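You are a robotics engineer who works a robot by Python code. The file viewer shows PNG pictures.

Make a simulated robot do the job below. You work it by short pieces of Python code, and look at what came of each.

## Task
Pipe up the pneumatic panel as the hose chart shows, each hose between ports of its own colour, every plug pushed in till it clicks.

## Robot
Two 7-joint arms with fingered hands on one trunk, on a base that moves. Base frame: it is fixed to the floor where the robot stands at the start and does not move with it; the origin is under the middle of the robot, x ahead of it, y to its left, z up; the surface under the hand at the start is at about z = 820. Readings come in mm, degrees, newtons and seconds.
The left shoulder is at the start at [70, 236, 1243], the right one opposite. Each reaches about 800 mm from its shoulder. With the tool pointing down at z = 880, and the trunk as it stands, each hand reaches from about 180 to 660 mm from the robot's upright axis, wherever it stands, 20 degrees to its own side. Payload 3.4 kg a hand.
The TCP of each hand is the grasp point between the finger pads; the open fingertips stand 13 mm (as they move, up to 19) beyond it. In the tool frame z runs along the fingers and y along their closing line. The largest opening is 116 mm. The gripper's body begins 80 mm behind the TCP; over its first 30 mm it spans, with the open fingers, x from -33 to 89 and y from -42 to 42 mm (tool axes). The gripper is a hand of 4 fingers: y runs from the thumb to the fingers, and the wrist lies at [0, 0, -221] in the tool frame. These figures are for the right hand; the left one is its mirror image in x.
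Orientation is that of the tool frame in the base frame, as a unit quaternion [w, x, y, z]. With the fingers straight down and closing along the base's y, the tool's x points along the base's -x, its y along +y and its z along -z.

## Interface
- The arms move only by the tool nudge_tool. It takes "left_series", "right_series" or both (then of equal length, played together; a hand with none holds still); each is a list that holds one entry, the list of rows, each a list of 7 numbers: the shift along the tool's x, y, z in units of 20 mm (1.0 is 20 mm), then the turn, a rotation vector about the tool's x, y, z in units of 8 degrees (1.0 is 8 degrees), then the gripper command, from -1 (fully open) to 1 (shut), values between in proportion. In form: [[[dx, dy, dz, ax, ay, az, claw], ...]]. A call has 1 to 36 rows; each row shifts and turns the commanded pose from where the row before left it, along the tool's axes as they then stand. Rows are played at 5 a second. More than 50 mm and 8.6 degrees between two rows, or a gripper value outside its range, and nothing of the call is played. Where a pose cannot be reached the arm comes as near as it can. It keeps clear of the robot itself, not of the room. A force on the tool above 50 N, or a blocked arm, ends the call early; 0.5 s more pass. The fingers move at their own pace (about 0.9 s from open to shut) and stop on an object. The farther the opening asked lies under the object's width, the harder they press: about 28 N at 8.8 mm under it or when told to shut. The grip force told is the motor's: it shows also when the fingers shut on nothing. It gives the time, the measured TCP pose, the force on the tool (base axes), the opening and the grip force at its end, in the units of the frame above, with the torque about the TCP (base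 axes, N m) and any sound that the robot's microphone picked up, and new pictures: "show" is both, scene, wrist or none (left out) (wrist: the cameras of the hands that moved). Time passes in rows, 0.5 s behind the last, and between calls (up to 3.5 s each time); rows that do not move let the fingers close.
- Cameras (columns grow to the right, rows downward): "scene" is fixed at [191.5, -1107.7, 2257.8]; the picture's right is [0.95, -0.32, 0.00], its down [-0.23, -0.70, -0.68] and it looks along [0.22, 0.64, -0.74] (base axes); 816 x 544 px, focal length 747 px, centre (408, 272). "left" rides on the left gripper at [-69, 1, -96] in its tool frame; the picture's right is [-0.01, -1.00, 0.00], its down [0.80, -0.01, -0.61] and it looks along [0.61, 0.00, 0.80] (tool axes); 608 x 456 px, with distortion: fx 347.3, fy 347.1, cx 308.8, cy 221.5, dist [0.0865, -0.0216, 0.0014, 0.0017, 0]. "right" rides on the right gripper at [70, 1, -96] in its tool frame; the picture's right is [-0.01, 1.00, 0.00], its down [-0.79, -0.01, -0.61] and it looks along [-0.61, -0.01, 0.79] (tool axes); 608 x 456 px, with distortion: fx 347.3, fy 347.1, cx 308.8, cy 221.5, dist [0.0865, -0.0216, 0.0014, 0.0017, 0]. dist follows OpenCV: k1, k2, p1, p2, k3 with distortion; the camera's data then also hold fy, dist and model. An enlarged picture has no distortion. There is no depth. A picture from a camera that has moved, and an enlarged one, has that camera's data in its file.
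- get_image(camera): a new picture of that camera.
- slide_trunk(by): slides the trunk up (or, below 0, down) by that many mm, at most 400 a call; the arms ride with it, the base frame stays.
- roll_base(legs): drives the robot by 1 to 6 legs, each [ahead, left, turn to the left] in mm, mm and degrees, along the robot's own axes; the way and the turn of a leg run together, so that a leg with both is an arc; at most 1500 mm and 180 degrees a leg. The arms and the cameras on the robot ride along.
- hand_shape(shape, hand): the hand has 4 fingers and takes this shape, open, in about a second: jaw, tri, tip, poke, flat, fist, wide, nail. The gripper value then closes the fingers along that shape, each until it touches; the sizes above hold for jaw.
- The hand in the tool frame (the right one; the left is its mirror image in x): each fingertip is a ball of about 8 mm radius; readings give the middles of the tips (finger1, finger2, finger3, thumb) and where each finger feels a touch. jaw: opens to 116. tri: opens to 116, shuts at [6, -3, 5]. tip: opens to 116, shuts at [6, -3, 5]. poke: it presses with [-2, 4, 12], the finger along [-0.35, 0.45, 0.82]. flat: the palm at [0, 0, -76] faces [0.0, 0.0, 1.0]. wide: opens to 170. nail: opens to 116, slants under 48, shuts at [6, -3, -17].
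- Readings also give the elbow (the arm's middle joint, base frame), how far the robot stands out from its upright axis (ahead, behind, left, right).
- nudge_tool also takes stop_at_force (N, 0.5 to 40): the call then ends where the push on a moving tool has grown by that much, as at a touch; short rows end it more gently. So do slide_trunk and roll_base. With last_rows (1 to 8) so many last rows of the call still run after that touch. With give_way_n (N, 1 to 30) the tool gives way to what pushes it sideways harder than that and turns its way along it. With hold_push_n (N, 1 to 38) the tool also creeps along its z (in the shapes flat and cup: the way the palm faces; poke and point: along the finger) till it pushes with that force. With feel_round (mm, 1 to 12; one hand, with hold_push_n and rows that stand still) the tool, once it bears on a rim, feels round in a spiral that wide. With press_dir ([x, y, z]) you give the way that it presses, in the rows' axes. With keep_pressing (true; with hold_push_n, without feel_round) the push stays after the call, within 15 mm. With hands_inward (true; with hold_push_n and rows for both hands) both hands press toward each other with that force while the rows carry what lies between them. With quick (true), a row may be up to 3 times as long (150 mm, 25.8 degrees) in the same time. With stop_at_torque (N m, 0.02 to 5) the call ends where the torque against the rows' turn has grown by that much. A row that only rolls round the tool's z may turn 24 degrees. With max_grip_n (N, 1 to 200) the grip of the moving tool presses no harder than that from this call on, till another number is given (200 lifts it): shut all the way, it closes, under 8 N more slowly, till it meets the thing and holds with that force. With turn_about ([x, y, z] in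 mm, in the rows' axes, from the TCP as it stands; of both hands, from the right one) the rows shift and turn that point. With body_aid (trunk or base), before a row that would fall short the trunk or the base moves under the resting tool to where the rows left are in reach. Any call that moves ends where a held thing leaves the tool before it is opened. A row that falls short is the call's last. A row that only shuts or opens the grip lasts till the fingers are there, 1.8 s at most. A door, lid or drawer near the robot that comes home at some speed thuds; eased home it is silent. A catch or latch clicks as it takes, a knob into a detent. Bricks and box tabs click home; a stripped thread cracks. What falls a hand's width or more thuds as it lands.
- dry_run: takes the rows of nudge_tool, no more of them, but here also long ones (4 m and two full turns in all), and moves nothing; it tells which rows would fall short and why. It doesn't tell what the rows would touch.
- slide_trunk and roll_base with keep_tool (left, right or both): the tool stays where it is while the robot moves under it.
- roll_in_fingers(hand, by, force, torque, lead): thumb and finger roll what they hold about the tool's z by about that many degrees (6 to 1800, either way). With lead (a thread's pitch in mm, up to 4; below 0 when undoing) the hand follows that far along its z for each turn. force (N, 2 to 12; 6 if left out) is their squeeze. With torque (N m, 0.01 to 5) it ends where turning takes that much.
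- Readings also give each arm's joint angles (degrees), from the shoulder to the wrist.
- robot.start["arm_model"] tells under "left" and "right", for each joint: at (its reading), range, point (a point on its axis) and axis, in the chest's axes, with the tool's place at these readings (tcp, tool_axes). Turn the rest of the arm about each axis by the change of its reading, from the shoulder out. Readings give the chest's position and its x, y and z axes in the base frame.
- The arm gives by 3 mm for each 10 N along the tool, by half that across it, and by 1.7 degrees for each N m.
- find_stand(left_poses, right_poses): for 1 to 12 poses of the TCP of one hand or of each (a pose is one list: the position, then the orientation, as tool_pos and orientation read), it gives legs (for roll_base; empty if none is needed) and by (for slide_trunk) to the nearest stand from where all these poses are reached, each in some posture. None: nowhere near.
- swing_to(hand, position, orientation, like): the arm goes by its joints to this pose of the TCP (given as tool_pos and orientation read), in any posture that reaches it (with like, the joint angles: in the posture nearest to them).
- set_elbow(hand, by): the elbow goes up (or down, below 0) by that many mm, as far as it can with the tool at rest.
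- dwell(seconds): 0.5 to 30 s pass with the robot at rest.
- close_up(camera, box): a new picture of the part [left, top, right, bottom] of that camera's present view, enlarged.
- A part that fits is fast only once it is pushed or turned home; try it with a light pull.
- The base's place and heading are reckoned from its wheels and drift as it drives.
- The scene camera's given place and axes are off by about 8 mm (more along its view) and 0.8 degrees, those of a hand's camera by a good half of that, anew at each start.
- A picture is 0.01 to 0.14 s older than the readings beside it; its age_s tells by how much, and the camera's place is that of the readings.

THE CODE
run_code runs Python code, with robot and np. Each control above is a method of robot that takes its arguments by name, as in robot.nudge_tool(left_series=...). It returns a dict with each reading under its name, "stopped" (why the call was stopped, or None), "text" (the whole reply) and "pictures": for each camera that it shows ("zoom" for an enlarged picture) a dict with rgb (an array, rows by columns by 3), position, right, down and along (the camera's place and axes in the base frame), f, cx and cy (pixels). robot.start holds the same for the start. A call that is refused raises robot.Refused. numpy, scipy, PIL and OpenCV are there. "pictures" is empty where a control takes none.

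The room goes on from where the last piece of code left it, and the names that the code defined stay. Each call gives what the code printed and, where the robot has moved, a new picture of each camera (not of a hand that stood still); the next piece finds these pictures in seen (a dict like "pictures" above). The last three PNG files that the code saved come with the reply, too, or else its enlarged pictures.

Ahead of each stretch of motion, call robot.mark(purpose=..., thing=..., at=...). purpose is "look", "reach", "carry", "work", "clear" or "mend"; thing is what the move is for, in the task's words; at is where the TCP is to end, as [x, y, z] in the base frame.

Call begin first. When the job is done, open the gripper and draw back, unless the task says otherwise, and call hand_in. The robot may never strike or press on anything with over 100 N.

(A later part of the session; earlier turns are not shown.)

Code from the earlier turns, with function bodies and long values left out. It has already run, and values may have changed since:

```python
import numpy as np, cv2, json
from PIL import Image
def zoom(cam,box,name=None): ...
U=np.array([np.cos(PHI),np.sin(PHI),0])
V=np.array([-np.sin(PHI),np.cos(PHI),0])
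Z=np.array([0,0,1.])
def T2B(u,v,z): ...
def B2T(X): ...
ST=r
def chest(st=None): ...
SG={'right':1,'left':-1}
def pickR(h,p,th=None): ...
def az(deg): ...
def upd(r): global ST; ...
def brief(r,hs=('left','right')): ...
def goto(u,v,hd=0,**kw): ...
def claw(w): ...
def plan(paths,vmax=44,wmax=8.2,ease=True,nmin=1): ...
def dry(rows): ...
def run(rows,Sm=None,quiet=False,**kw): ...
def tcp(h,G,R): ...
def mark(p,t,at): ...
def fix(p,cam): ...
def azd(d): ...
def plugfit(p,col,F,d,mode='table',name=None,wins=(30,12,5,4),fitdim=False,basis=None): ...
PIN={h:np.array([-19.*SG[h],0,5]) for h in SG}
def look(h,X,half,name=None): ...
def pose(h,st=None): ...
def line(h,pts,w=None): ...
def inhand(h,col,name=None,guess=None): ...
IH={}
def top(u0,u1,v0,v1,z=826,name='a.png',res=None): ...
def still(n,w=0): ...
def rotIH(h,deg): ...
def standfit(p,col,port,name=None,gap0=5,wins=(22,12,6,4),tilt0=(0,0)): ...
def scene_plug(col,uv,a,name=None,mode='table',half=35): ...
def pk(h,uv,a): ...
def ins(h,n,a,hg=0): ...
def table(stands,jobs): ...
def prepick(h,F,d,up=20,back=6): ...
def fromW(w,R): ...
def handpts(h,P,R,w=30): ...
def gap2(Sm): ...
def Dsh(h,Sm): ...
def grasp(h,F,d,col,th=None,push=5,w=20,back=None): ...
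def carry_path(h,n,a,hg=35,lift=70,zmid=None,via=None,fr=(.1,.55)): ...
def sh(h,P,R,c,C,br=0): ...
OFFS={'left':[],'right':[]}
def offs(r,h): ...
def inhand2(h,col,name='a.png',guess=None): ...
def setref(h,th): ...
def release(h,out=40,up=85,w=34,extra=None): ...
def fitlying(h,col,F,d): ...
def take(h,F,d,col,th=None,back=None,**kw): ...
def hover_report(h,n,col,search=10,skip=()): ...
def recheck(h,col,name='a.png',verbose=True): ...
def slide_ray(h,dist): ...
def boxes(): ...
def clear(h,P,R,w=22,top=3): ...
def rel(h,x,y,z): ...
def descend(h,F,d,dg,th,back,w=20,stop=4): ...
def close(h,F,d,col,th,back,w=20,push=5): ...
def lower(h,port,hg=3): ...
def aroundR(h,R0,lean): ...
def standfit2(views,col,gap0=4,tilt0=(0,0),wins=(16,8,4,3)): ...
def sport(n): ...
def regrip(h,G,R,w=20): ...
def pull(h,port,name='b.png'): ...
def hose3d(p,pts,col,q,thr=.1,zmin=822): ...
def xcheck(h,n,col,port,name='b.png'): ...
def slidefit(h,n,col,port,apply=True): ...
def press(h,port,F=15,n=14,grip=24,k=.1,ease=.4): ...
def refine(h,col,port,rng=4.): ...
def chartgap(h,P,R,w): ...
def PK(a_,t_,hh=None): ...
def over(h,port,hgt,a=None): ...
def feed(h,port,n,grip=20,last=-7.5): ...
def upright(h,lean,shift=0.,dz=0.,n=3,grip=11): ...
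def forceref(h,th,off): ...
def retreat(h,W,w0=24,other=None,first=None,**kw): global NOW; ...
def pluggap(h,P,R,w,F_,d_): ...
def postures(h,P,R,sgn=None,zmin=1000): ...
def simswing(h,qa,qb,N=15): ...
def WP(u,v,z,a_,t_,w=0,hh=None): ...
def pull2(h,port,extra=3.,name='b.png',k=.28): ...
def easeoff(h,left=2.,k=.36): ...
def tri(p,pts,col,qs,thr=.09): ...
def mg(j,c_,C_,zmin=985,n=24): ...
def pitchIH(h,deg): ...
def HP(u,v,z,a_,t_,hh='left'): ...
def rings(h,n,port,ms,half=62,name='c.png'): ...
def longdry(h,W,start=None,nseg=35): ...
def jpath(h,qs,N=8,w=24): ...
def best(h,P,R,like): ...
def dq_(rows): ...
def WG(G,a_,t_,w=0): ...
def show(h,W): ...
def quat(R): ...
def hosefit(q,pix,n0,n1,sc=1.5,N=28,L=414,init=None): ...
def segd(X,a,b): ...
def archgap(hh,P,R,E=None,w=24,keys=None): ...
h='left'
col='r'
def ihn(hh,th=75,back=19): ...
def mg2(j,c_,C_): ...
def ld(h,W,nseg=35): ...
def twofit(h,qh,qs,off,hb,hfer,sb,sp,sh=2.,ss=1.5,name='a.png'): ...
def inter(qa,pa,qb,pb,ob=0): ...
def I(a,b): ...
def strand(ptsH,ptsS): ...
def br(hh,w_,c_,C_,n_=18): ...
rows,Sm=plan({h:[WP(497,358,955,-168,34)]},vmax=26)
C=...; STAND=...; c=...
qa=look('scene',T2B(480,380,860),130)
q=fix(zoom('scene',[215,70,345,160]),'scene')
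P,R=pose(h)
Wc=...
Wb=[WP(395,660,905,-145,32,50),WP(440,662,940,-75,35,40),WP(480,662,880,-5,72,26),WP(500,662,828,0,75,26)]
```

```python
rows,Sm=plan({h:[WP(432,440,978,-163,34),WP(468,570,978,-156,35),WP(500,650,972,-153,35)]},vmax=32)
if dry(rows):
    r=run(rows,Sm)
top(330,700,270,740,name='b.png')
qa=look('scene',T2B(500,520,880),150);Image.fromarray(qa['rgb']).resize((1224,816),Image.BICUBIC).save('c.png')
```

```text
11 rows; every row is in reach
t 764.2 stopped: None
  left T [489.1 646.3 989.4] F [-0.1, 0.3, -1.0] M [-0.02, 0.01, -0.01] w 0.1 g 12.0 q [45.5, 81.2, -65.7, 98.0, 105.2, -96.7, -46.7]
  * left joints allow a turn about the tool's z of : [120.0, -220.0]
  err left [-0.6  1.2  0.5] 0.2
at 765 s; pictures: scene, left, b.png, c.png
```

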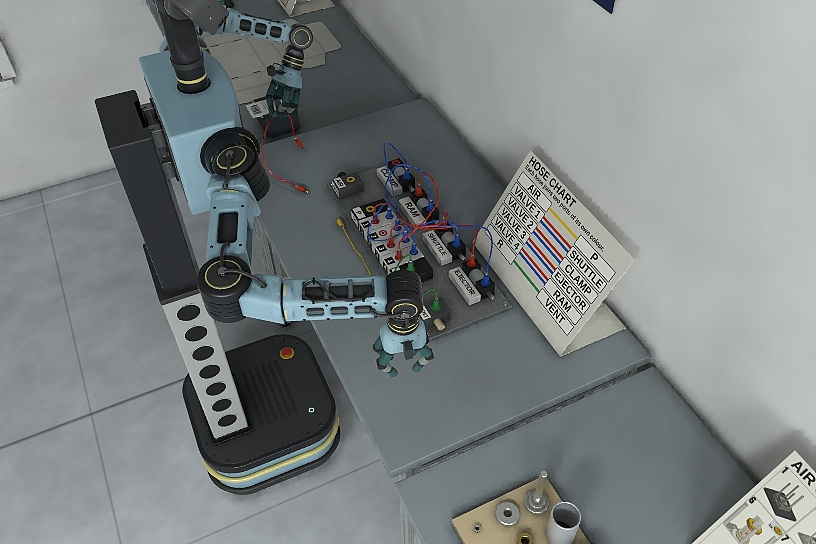

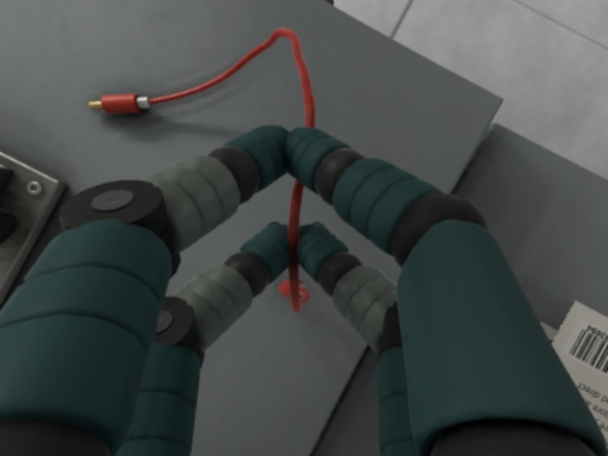

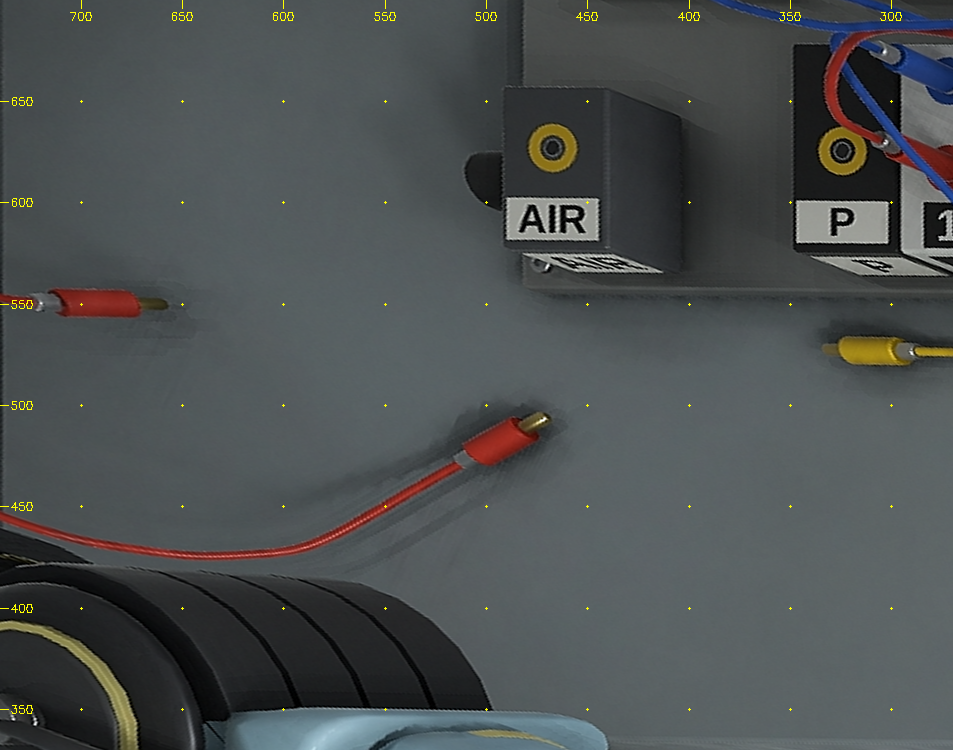

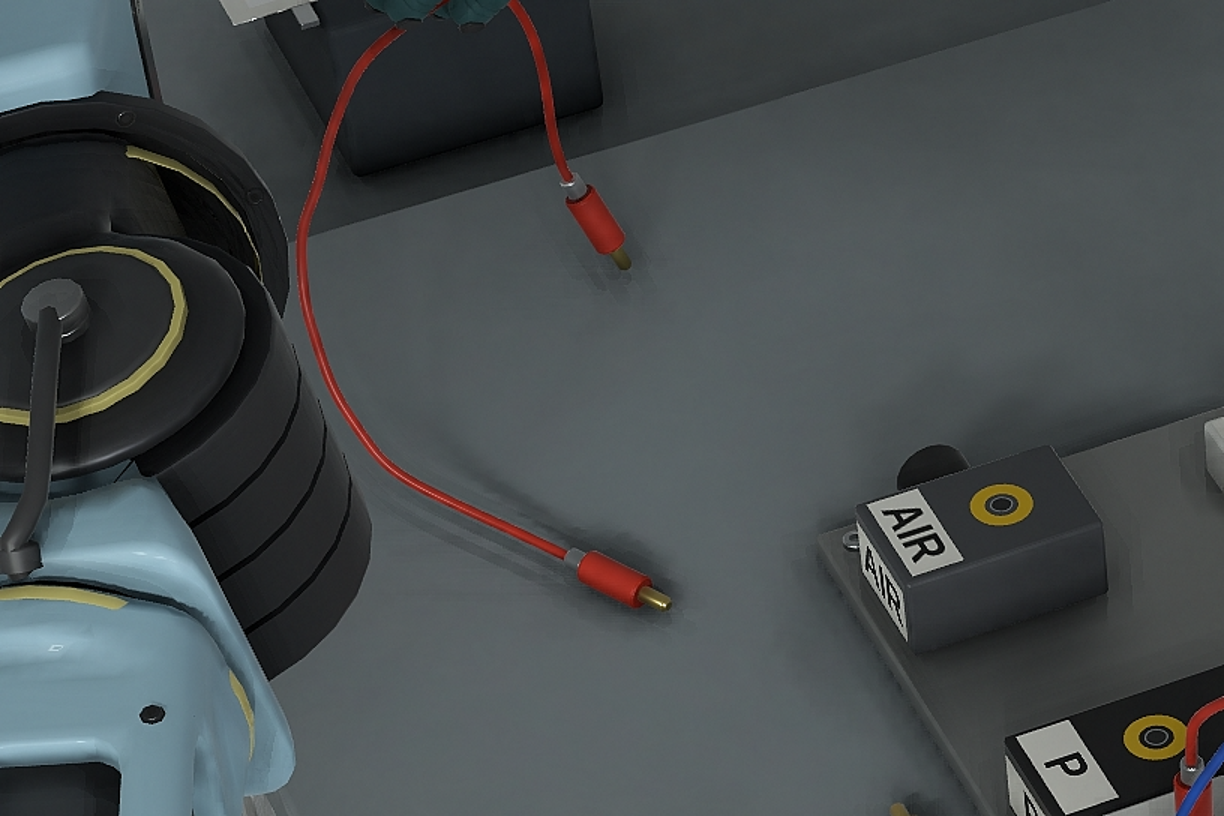

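```python
rows,Sm=plan({h:[WP(560,645,972,-156,35),WP(548,645,935,-160,35),WP(505,645,885,-164,35),WP(472,643,852,-166,35)]},vmax=28)
if dry(rows):
    r=run(rows,Sm)
top(330,700,400,740,name='b.png')
qa=look('scene',T2B(500,580,850),110);Image.fromarray(qa['rgb']).resize((1224,816),Image.BICUBIC).save('c.png')
```

```text
9 rows; every row is in reach
t 769.6 stopped: None
  left T [459.2 640.2 867.9] F [0.4, 0.3, 0.3] M [0.01, -0.02, 0.01] w 0.1 g 12.3 q [38.1, 70.2, -74.1, 89.7, 92.9, -85.9, -58.7]
  * left joints allow a turn about the tool's z of : [110.0, -230.0]
  err left [-1.6 -1.7  1.1] 0.4
at 770 s; pictures: scene, left, b.png, c.png
```

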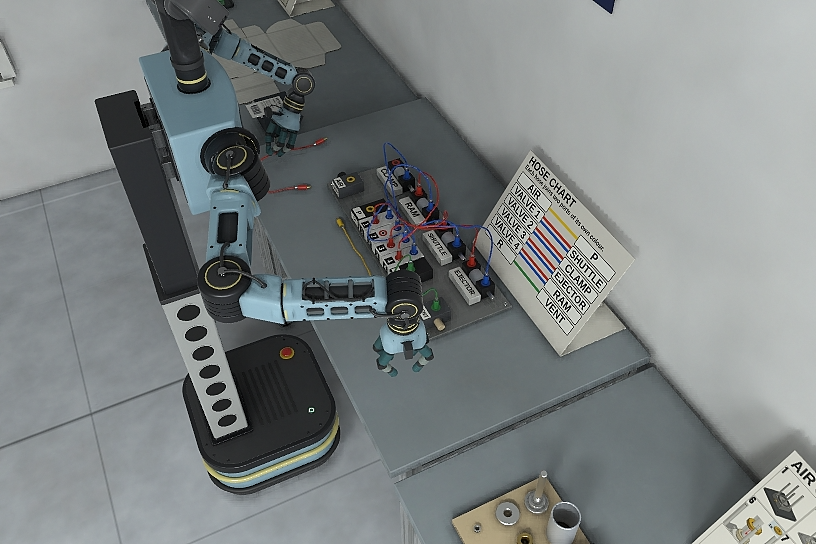

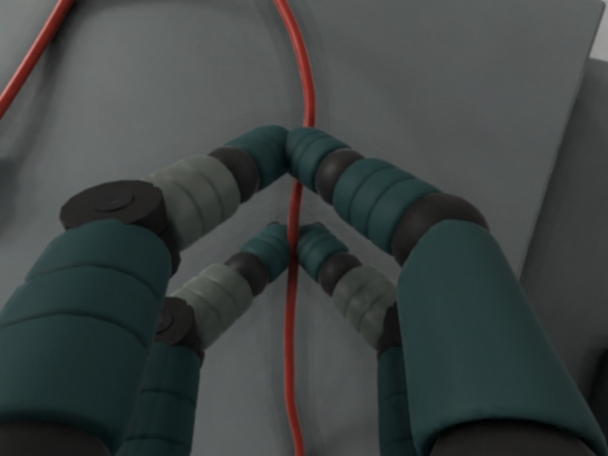

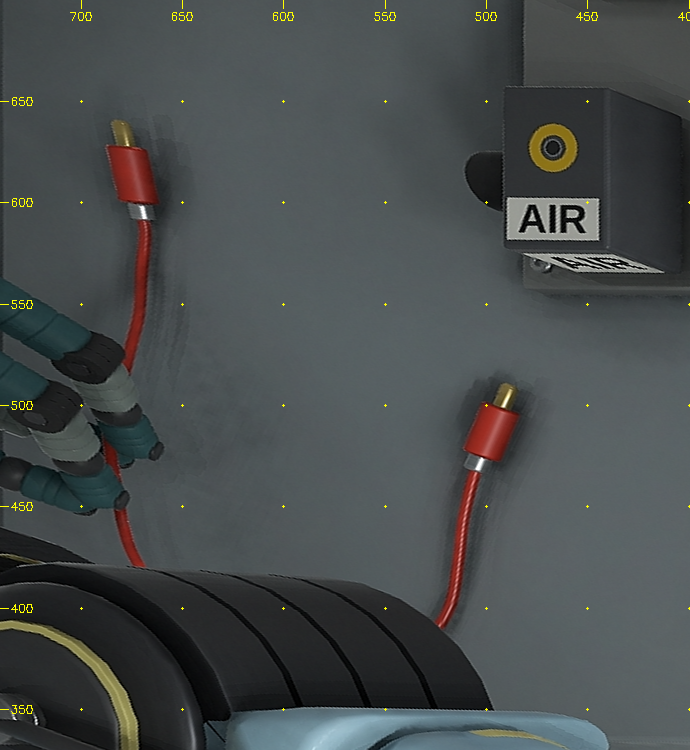

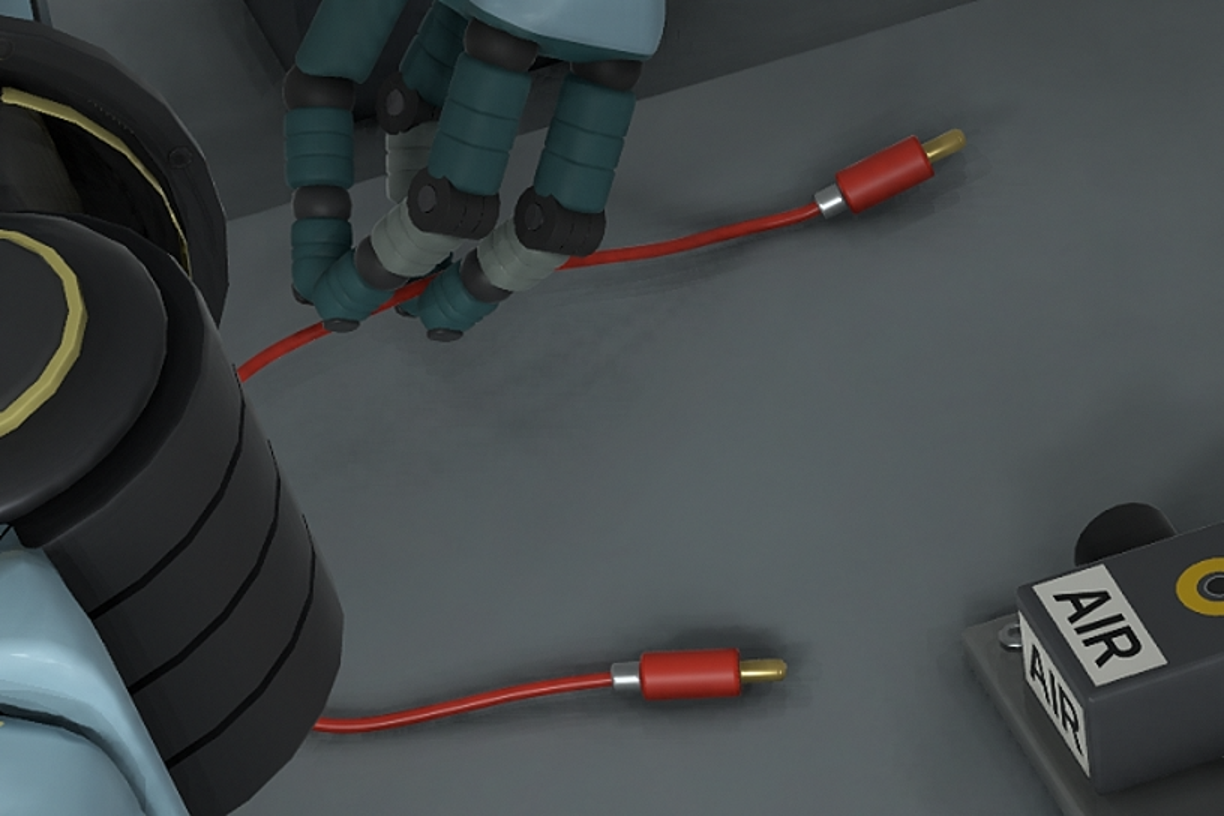

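```python
F,d=scene_plug('r',(615,673),20,'a.png')
aB=azd(d)-3;G=B2T(F-19*d)+[-3,-4,0];hv=G-20*np.array([np.cos(np.radians(aB)),np.sin(np.radians(aB)),0])
Wcl=[WP(615,668,880,10,62),WP(640,630,935,4,32),WP(665,560,975,0,-5)]
for mid in([WP(476,643,895,-164,34,48),WP(530,645,950,-115,22,44),WP(575,652,960,-50,18,36),WP(590,660,935,5,42,30)],
           [WP(476,643,895,-164,34,48),WP(540,645,950,-115,18,44),WP(600,652,965,-45,10,36),WP(600,662,940,15,35,30)],
           [WP(476,643,895,-164,34,48),WP(530,645,940,-115,32,44),WP(575,652,930,-55,45,36),WP(585,660,895,-10,66,30)]):
    W=mid+[WP(hv[0],hv[1],870,aB,75,25)]
    print(ld(h,W+[WP(G[0],G[1],827,aB,75,20)]),'||',ld(h,W+[WP(G[0],G[1],827,aB,75,20)]+Wcl))
br(h,WP(G[0],G[1],827,aB,75,20),c,C,36)
```

```text
scene plug [625.6 676.9 826.5] az 14.0 dz 0.00 (87, 24)
left hand would fall short: row 30, 31, 32, 33, 34, 35 (row 30: joint 3, 7 at its end (1 is at the shoulder); short by 9.0 mm and 7.0 degrees; another || left hand would fall short: row 22, 23, 24, 25, 26, 27, 28, 29, 30 (row 22: joint 3, 7 at its end (1 is at the shoulder); short by 8.0 mm and 6.0 degr
left hand would fall short: row 29, 30, 31, 32, 33, 34, 35 (row 29: joint 7 at its end (1 is at the shoulder); short by 5.0 mm and 7.0 degrees; anothe || left hand would fall short: row 22, 23, 24, 25, 26, 27, 28, 29, 30 (row 22: joint 7 at its end (1 is at the shoulder); short by 8.0 mm and 9.0 degrees
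left hand would fall short: row 25, 26, 27, 28, 29, 30, 31, 32, 33, 34, 35 (row 25: joint 3, 5 at its end (1 is at the shoulder); short by 4.0 mm and  || left hand would fall short: row 18, 19, 20, 21, 22, 23, 24, 25 (row 18: joint 3, 5 at its end (1 is at the shoulder); short by 5.0 mm and 6.0 degrees;
[604. 668. 827.] 449 (121, 'plate') [(54, [-10, 59, -51, 90, 106, 54, 52]), (3, [160, 126, 143, 90, 100, 48, 50]), (20, [-26, -3, 25, 90, 129, -17, -34])]
at 774 s; pictures: scene, a.png
```

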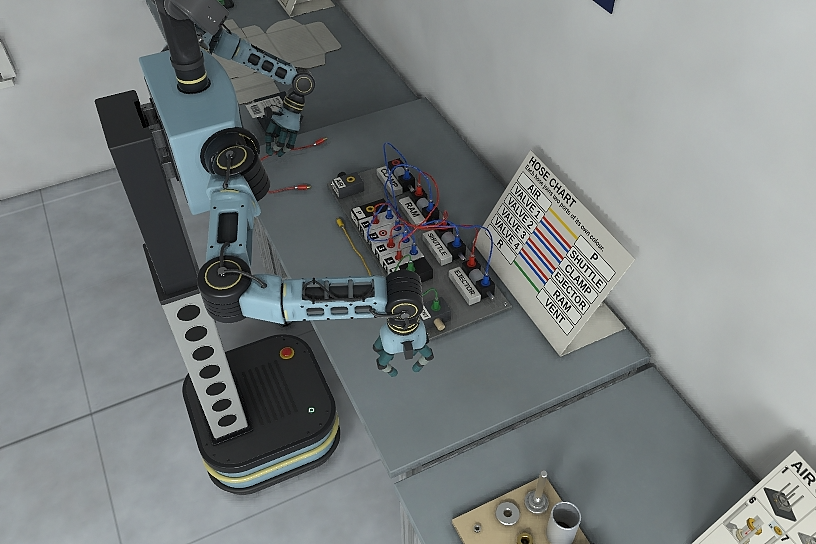

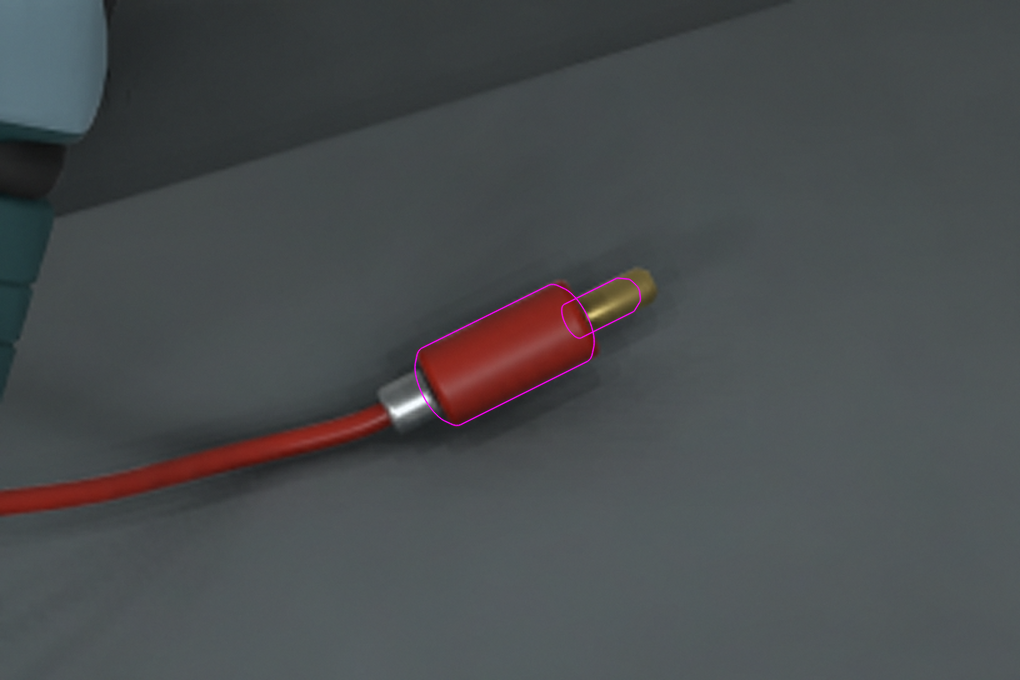

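```python
rows,Sm=plan({h:[WP(474,643,872,-166,35,44),WP(486,643,915,-160,32,46),WP(505,643,950,-150,28,40)]},vmax=30)
rows[h]=still(1,40)+[r_[:6]+[min(r_[6],claw(40))] for r_ in rows[h]]
if dry(rows):
    mark('clear','re-laid red hose',Sm[h][0][-1]);r=run(rows,Sm)
F,d=scene_plug('r',(615,673),15,'a.png');top(330,700,400,740,name='b.png')
q0=np.array(ST['left_joint angles']);aB=azd(d)-2;G=B2T(F-19*d)+[-3,-4,0];hv=G-20*np.array([np.cos(np.radians(aB)),np.sin(np.radians(aB)),0])
Pv,Rv,_=WP(hv[0],hv[1],875,aB,75)
for like in([-15,62,-50,100,106,50,50],[10,70,-80,100,115,60,50],[-30,45,-20,100,90,35,50]):
    qb=best(h,Pv,Rv,np.array(like));print(qb.round())
    for p_,r_,w_ in jpath(h,[q0,qb],N=8):
        g=p_+r_@PIN[h];X,rad=handpts(h,p_,r_,40);print('   ',B2T(g).round(),'wrist',B2T(p_-221*r_[:,2]).round(),'lean %.0f'%np.degrees(np.arccos(-r_[2,2])),'zaz %.0f'%azd(r_[:,2]),clear(h,p_,r_,28,1)[0][:2],int((X[:,2]-rad).min()))
```

```text
6 rows; every row is in reach
t 779.3 stopped: None
  left T [495.5 638.9 961.8] F [0.5, 0.0, 0.4] M [0.03, -0.01, 0.0] w 40.5 g 0.0 q [42.9, 82.5, -66.4, 102.4, 100.9, -86.8, -42.1]
  * left joints allow a turn about the tool's z of : [130.0, -210.0]
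  err left [ 2.   0.8 -2.8] 0.1
  scene plug [624.7 677.8 826.5] az 13.1 dz 0.00 (87, 24)
[-19.  69. -46. 105. 112.  59.  48.]
    [534. 606. 913.] wrist [ 567.  678. 1125.] lean 25 zaz -119 (128, 'plate') 901
    [563. 575. 886.] wrist [ 550.  668. 1093.] lean 28 zaz -88 (82, 'airknob') 872
    [588. 555. 870.] wrist [ 529.  659. 1062.] lean 36 zaz -65 (59, 'airknob') 852
    [609. 549. 861.] wrist [ 504.  651. 1034.] lean 44 zaz -48 (41, 'airknob') 842
    [622. 559. 857.] wrist [ 475.  644. 1008.] lean 53 zaz -33 (49, 'airknob') 840
    [624. 583. 859.] wrist [444. 637. 986.] lean 60 zaz -18 (64, 'plate') 843
    [612. 620. 864.] wrist [410. 630. 967.] lean 68 zaz -4 (88, 'plate') 852
    [583. 666. 875.] wrist [374. 625. 952.] lean 75 zaz 11 (126, 'plate') 867
[  3.  73. -73. 105. 117.  66.  52.]
    [534. 608. 912.] wrist [ 566.  680. 1125.] lean 25 zaz -118 (128, 'plate') 901
    [562. 580. 885.] wrist [ 548.  672. 1092.] lean 28 zaz -87 (85, 'airknob') 871
    [587. 564. 868.] wrist [ 526.  664. 1062.] lean 35 zaz -64 (63, 'plate') 851
    [607. 560. 858.] wrist [ 501.  656. 1034.] lean 43 zaz -46 (50, 'airknob') 840
    [620. 571. 854.] wrist [ 473.  648. 1008.] lean 51 zaz -31 (58, 'airknob') 837
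    [621. 594. 856.] wrist [442. 640. 986.] lean 59 zaz -16 (71, 'plate') 840
    [610. 627. 862.] wrist [409. 632. 967.] lean 67 zaz -2 (92, 'plate') 850
    [583. 666. 875.] wrist [374. 625. 952.] lean 75 zaz 11 (126, 'plate') 867
[-41.  47. -10. 105.  97.  37.  41.]
    [539. 591. 914.] wrist [ 575.  664. 1126.] lean 26 zaz -121 (121, 'plate') 903
    [569. 542. 891.] wrist [ 563.  643. 1093.] lean 31 zaz -93 (63, 'airknob') 875
    [595. 505. 878.] wrist [ 545.  627. 1062.] lean 39 zaz -72 (33, 'AIR') 859
    [618. 488. 873.] wrist [ 521.  616. 1033.] lean 49 zaz -56 (11, 'airknob') 854
    [634. 496. 872.] wrist [ 492.  610. 1007.] lean 58 zaz -41 (11, 'airknob') 854
    [638. 531. 871.] wrist [458. 609. 984.] lean 65 zaz -25 (30, 'airknob') 856
    [623. 590. 871.] wrist [418. 614. 965.] lean 70 zaz -7 (68, 'plate') 859
    [583. 666. 875.] wrist [374. 625. 952.] lean 75 zaz 11 (126, 'plate') 867
at 779 s; pictures: scene, left, a.png, b.png
```

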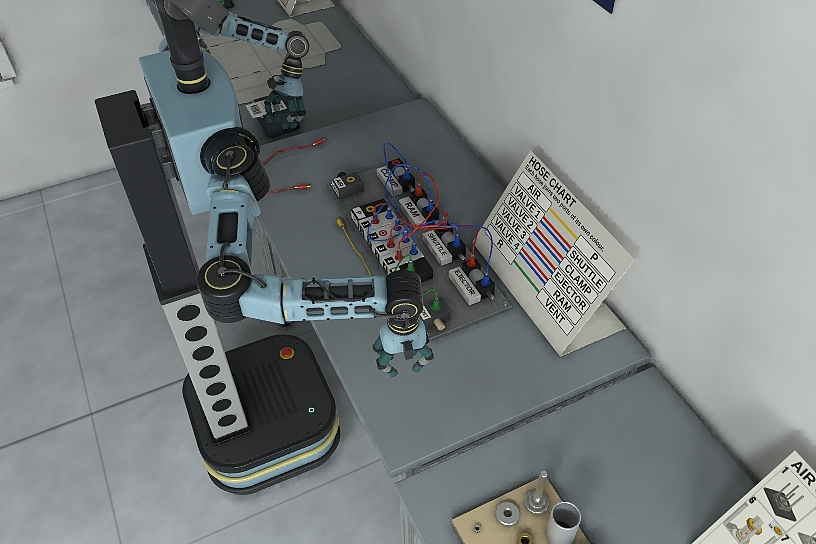

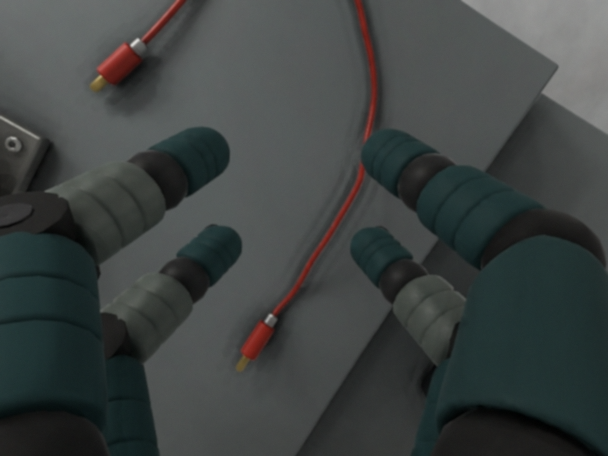

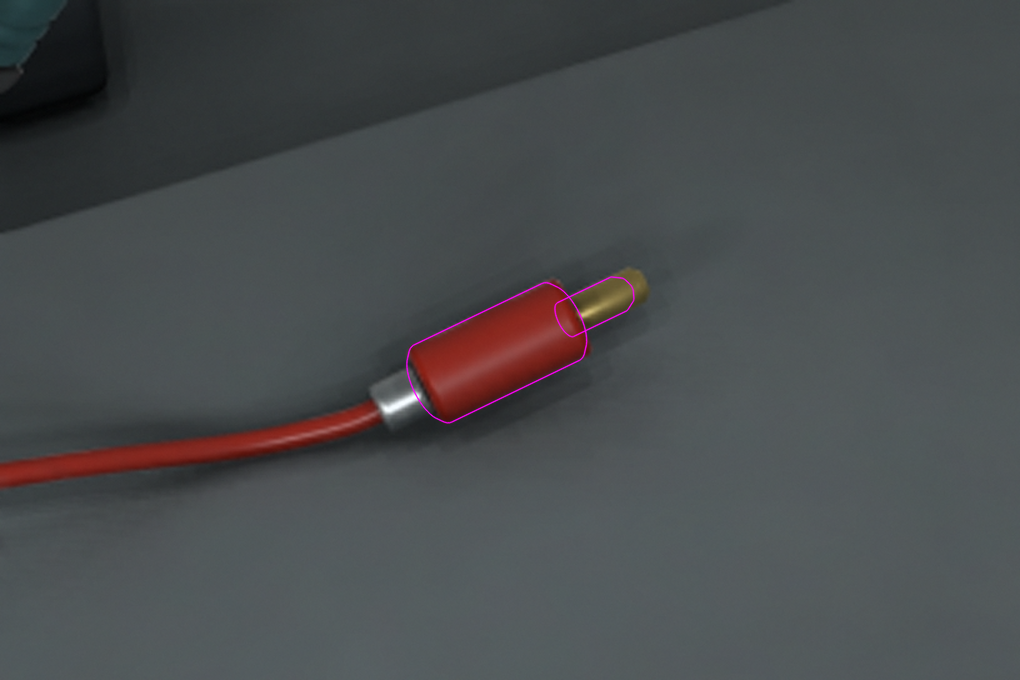

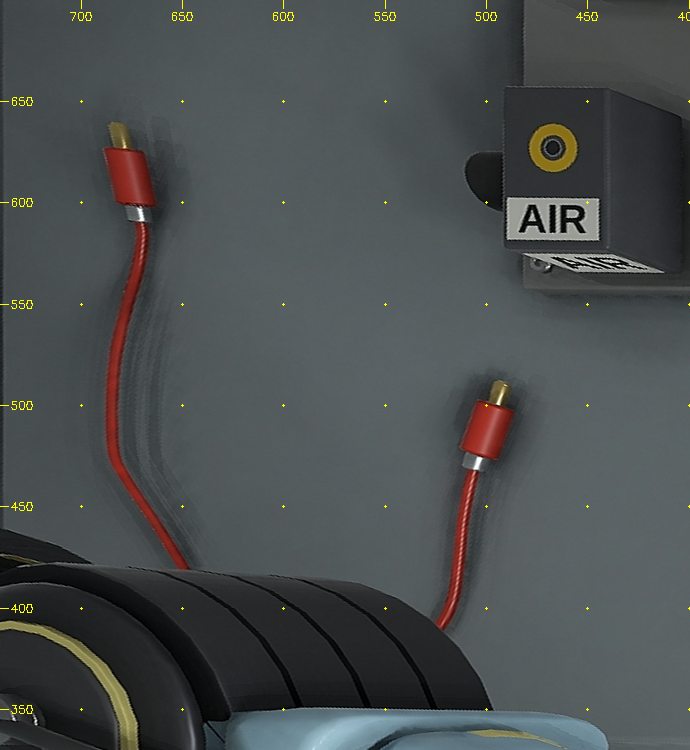

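```python
Pv,Rv,_=WP(hv[0]-6,hv[1]-3,892,aB-3,75);qb=best(h,Pv,Rv,np.array([0,73,-70,105,115,64,52]));print(qb.round(),simswing(h,q0,qb,9))
mark('reach','red hose plug',WP(G[0],G[1],827,aB,75)[0])
r=upd(robot.swing_to(hand=h,position=[float(x) for x in Pv],orientation=quat(Rv),like=[float(x) for x in qb]));brief(r,[h])
F,d=fitlying(h,col,T2B(622,672,826),az(12));look('scene',T2B(600,677,830),40,'b.png');
```

```text
[ -3.  77. -67. 109. 114.  64.  52.] [([492.0, 636.0, 964.0], (183, 'plate'), 942), ([519.0, 600.0, 925.0], (131, 'plate'), 903), ([548.0, 571.0, 899.0], (91, 'airknob'), 874), ([574.0, 554.0, 884.0], (68, 'plate'), 856), ([596.0, 551.0, 877.0], (56, 'airknob'), 847), ([611.0, 562.0, 878.0], (63, 'airknob'), 846), ([614.0, 587.0, 884.0], (78, 'plate'), 852), ([604.0, 622.0, 895.0], (99, 'plate'), 865), ([577.0, 663.0, 912.0], (133, 'plate'), 884)]
t 782.4 stopped: None
  left T [576.7 664.1 912.5] F [0.0, -0.7, -1.1] M [0.02, 0.01, -0.01] w 41.1 g 0.1 q [-3.1, 77.8, -67.7, 109.3, 113.6, 64.7, 52.6]
  table [624. 668. 826.] -2.4 (61, 20)
  free5 [620.1 667.2 833.6] -4.3 pitch 14.6 (102, 40)
  free  [620.3 667.4 831.3] -2.4 (86, 20)
at 782 s; pictures: scene, left, a.png, b.png
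```

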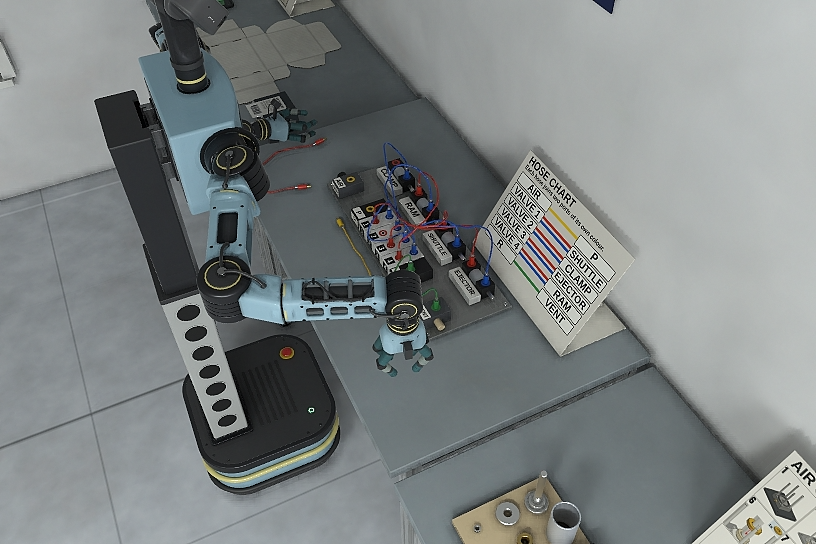

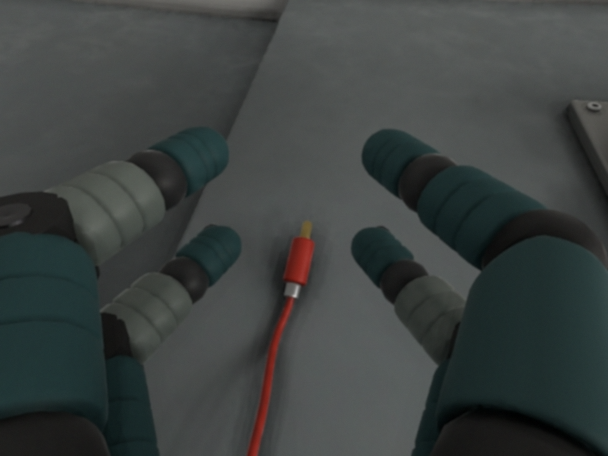

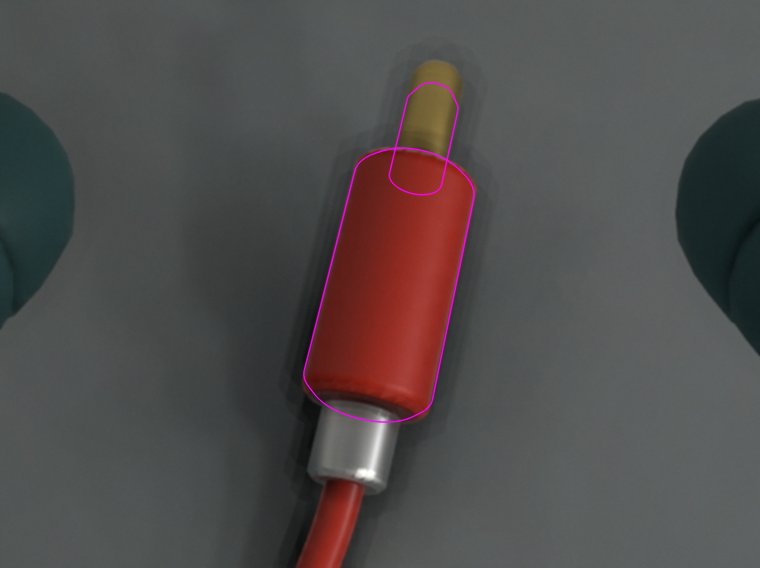

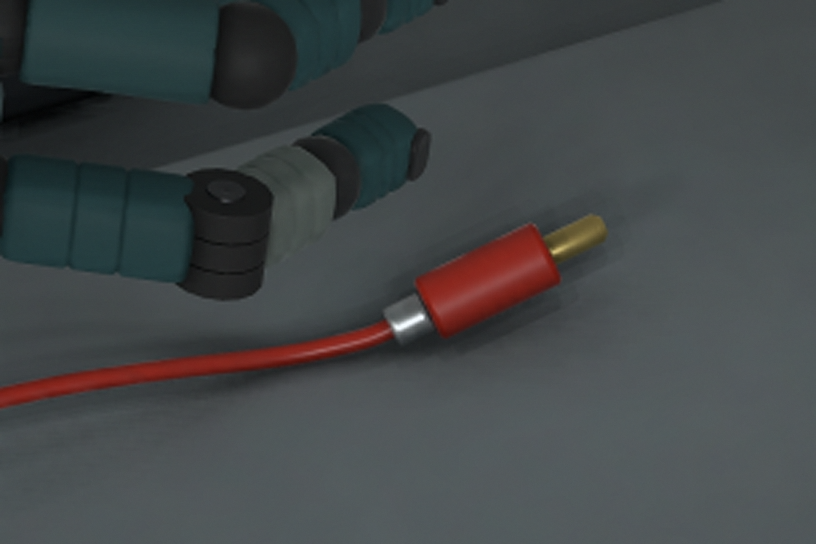

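```python
th=np.radians(76);dg=az(-3);d5=az(-4.3)*np.cos(np.radians(14.6))+Z*np.sin(np.radians(14.6));F5=T2B(620.1,667.2,833.6)
Gp=F5-18.5*d5;print(B2T(Gp));Rp=pickR(h,dg,th);T0=tcp(h,Gp,Rp)
rows,Sm=plan({h:[(T0+32*Z-10*dg,Rp,26),(T0+14*Z-2*dg,Rp,23)]},vmax=30)
if dry(rows):
    r=run(rows,Sm)
    q=look(h,F5-13*d5,30);F5,d5,nn=plugfit(q,col,F5,d5,'free5','a.png',wins=(20,8,4));print(B2T(F5),azd(d5),np.degrees(np.arcsin(d5[2])),nn)
```

```text
[602.2 668.5 828.9]
3 rows; every row is in reach
t 783.6 stopped: None
  left T [600.6 668.4 864.6] F [-0.4, 0.0, 0.1] M [-0.01, -0.01, -0.02] w 21.3 g 0.1 q [0.2, 69.8, -68.5, 89.9, 94.6, 55.0, 67.4]
  * left joints allow a turn about the tool's z of : [240.0, -100.0]
  err left [-0.9  0.3  0.3] 0.3
[620.1 668.1 831.3] -4.294359789001865 15.720383819288722 (101, 38)
at 784 s; pictures: scene, left, a.png
```

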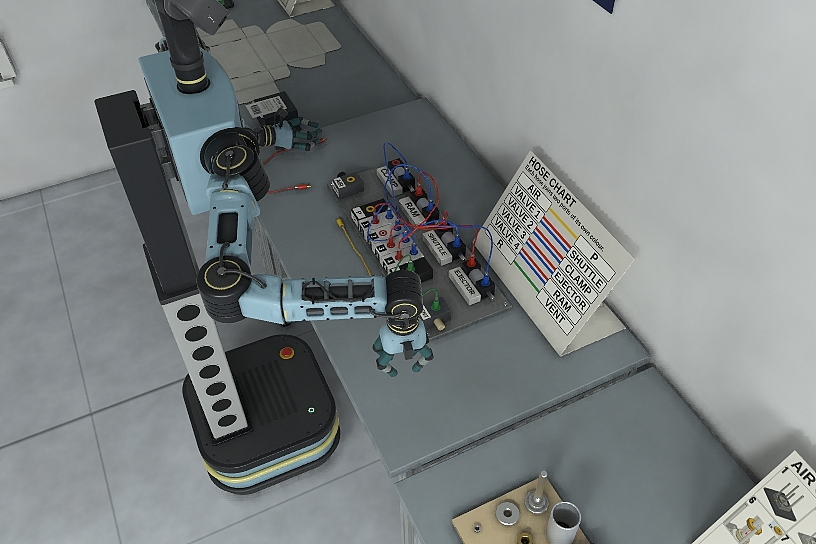

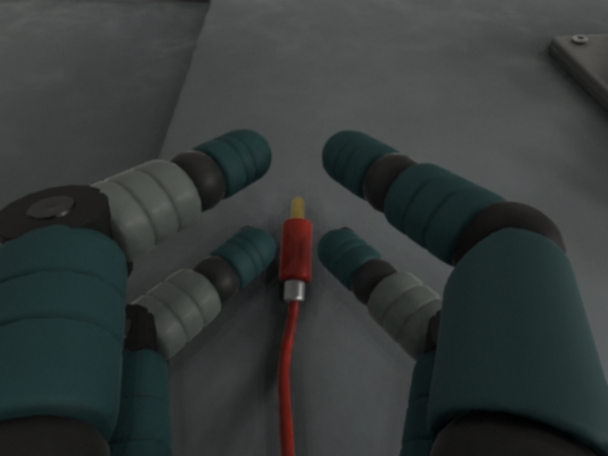

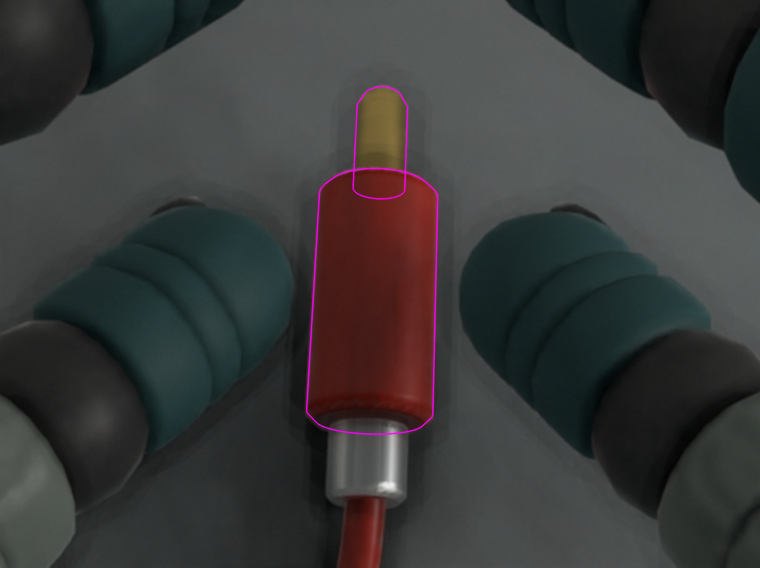

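```python
Gp=T2B(602.0,669.3,829.5);T0=tcp(h,Gp,Rp)
rows,Sm=line(h,[(T0+6*Z,Rp,21),(T0+2*Z,Rp,20),(T0,Rp,20)])
r=run(rows,quiet=True);P,R=pose(h);print(B2T(P+R@PIN[h]),r['left_ft_force'])
pd=[float(x) for x in R.T@(-Z)]
r=run({h:still(3,20)},hold_push_n=2,press_dir=pd,quiet=True);P,R=pose(h);print(B2T(P+R@PIN[h]),r['left_ft_force'],r['left_mean force'])
q=look(h,F5-13*d5,30);F6,d6,nn=plugfit(q,col,F5,d5,'free5','a.png',wins=(20,8,4));print(B2T(F6),azd(d6),np.degrees(np.arcsin(d6[2])),nn)
look('scene',T2B(610,675,830),30,'b.png');
```

```text
[603.2 670.3 828.7] [0.1, 0.7, 0.6]
[603.4 668.6 827.9] [-1.0, -0.3, 0.6] [0.16, -0.14, -0.42]
[623.5 667.2 830.1] -4.315968422298326 16.99104054271711 (91, 38)
at 786 s; pictures: scene, left, a.png, b.png
```

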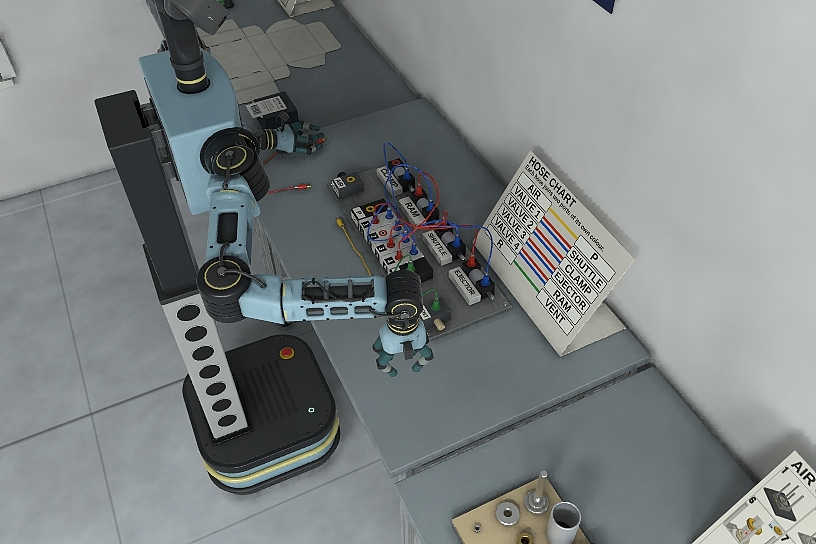

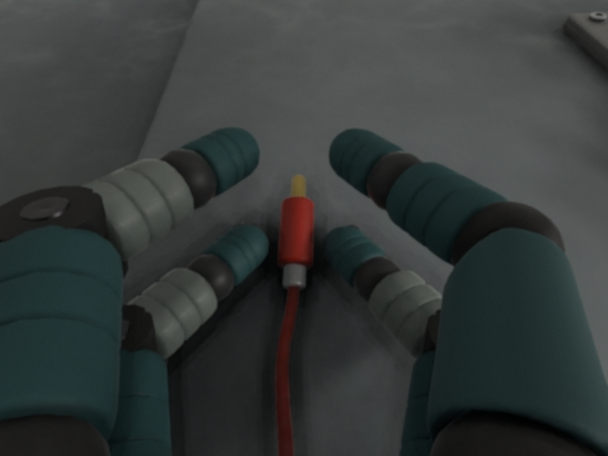

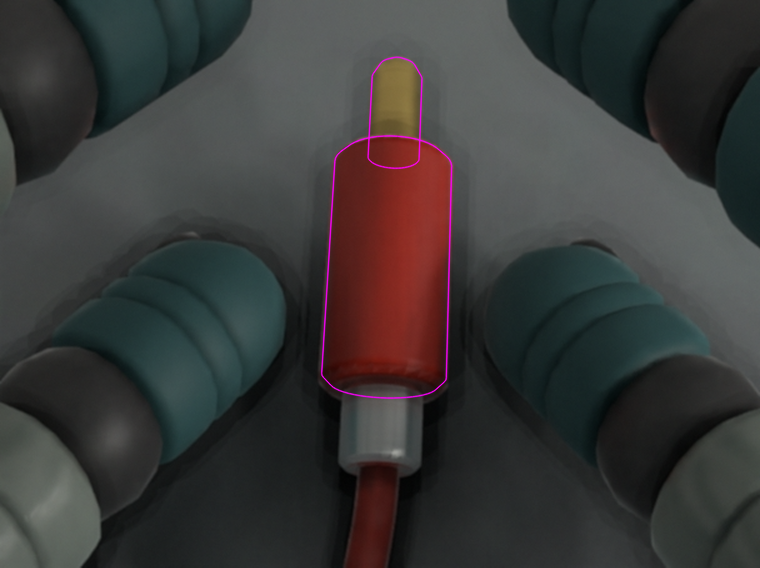

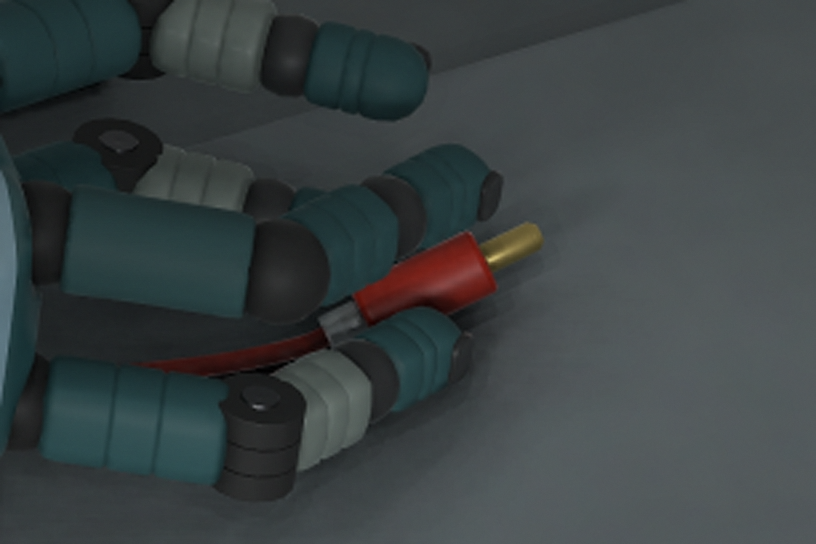

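```python
P,R=pose(h);sh=[float(x) for x in R.T@(1.5*U-1.2*Z-.3*V)/20];OFFS[h]=[]
r=run({h:[[*sh,0,0,0,claw(20)]]+still(1,20)+still(2)},max_grip_n=9);offs(r,h)
dt=np.array([np.cos(np.radians(60))*SG[h],0,np.sin(np.radians(60))]);IH[h]=inhand(h,col,'b.png',(PIN[h]+19*dt,dt))
P,R=pose(h);print(B2T(P+R@PIN[h]))
r=run({h:still(5)},hold_push_n=7,press_dir=pd,max_grip_n=10);offs(r,h)
P,R=pose(h);print(B2T(P+R@PIN[h]))
dt=np.array([np.cos(np.radians(70))*SG[h],0,np.sin(np.radians(70))]);IH[h]=inhand(h,col,'a.png',(PIN[h]+19*dt,dt))
look('scene',T2B(610,675,830),30,'c.png');
```

```text
t 787.7 stopped: None
  left T [603.2 667.7 847. ] F [-0.2, 0.1, -0.3] M [-0.01, -0.01, -0.03] w 1.8 g 9.1 q [1.0, 66.3, -68.7, 85.1, 92.6, 54.2, 69.6]
  * left_mean force : [0.06, 0.16, -0.16]
  * left_touch : [None, [19.1, 5.1, 3.8], [18.5, -6.6, 5.3], None]
  * right_mean force : [0.16, 0.05, 0.02]
  * left joints allow a turn about the tool's z of : [240.0, -100.0]
  touch offset 0.2 -> axis offset 0.4 (toward camera +), z 4.5, sep 12.8
in hand F [ 8.5 -1.6 20.5] theta 54.0 yaw -1.3 pinch behind 18.8 off-axis [-0.5  1.2 -0.3] (63, 18)
[602.7 668.3 827. ]
t 788.9 stopped: None
  left T [603.2 667.5 845.3] F [0.6, 1.8, 6.9] M [0.05, 0.02, -0.01] w 2.7 g 10.1 q [1.1, 65.7, -68.6, 84.2, 92.1, 54.2, 70.0]
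  * left_mean force : [0.29, 0.41, 4.56]
  * left_touch : [None, [19.6, 6.4, 3.9], [19.1, -8.1, 5.4], None]
  * right_mean force : [-0.09, 0.06, 0.23]
  * left joints allow a turn about the tool's z of : [240.0, -100.0]
  touch offset -0.4 -> axis offset -0.8 (toward camera +), z 4.7, sep 12.8
[603.5 669.1 825.4]
in hand F [ 9.5 -1.7 22.1] theta 55.4 yaw -1.7 pinch behind 19.5 off-axis [-1.6  1.1 -1. ] (67, 18)
at 789 s; pictures: scene, left, b.png, a.png, c.png
```

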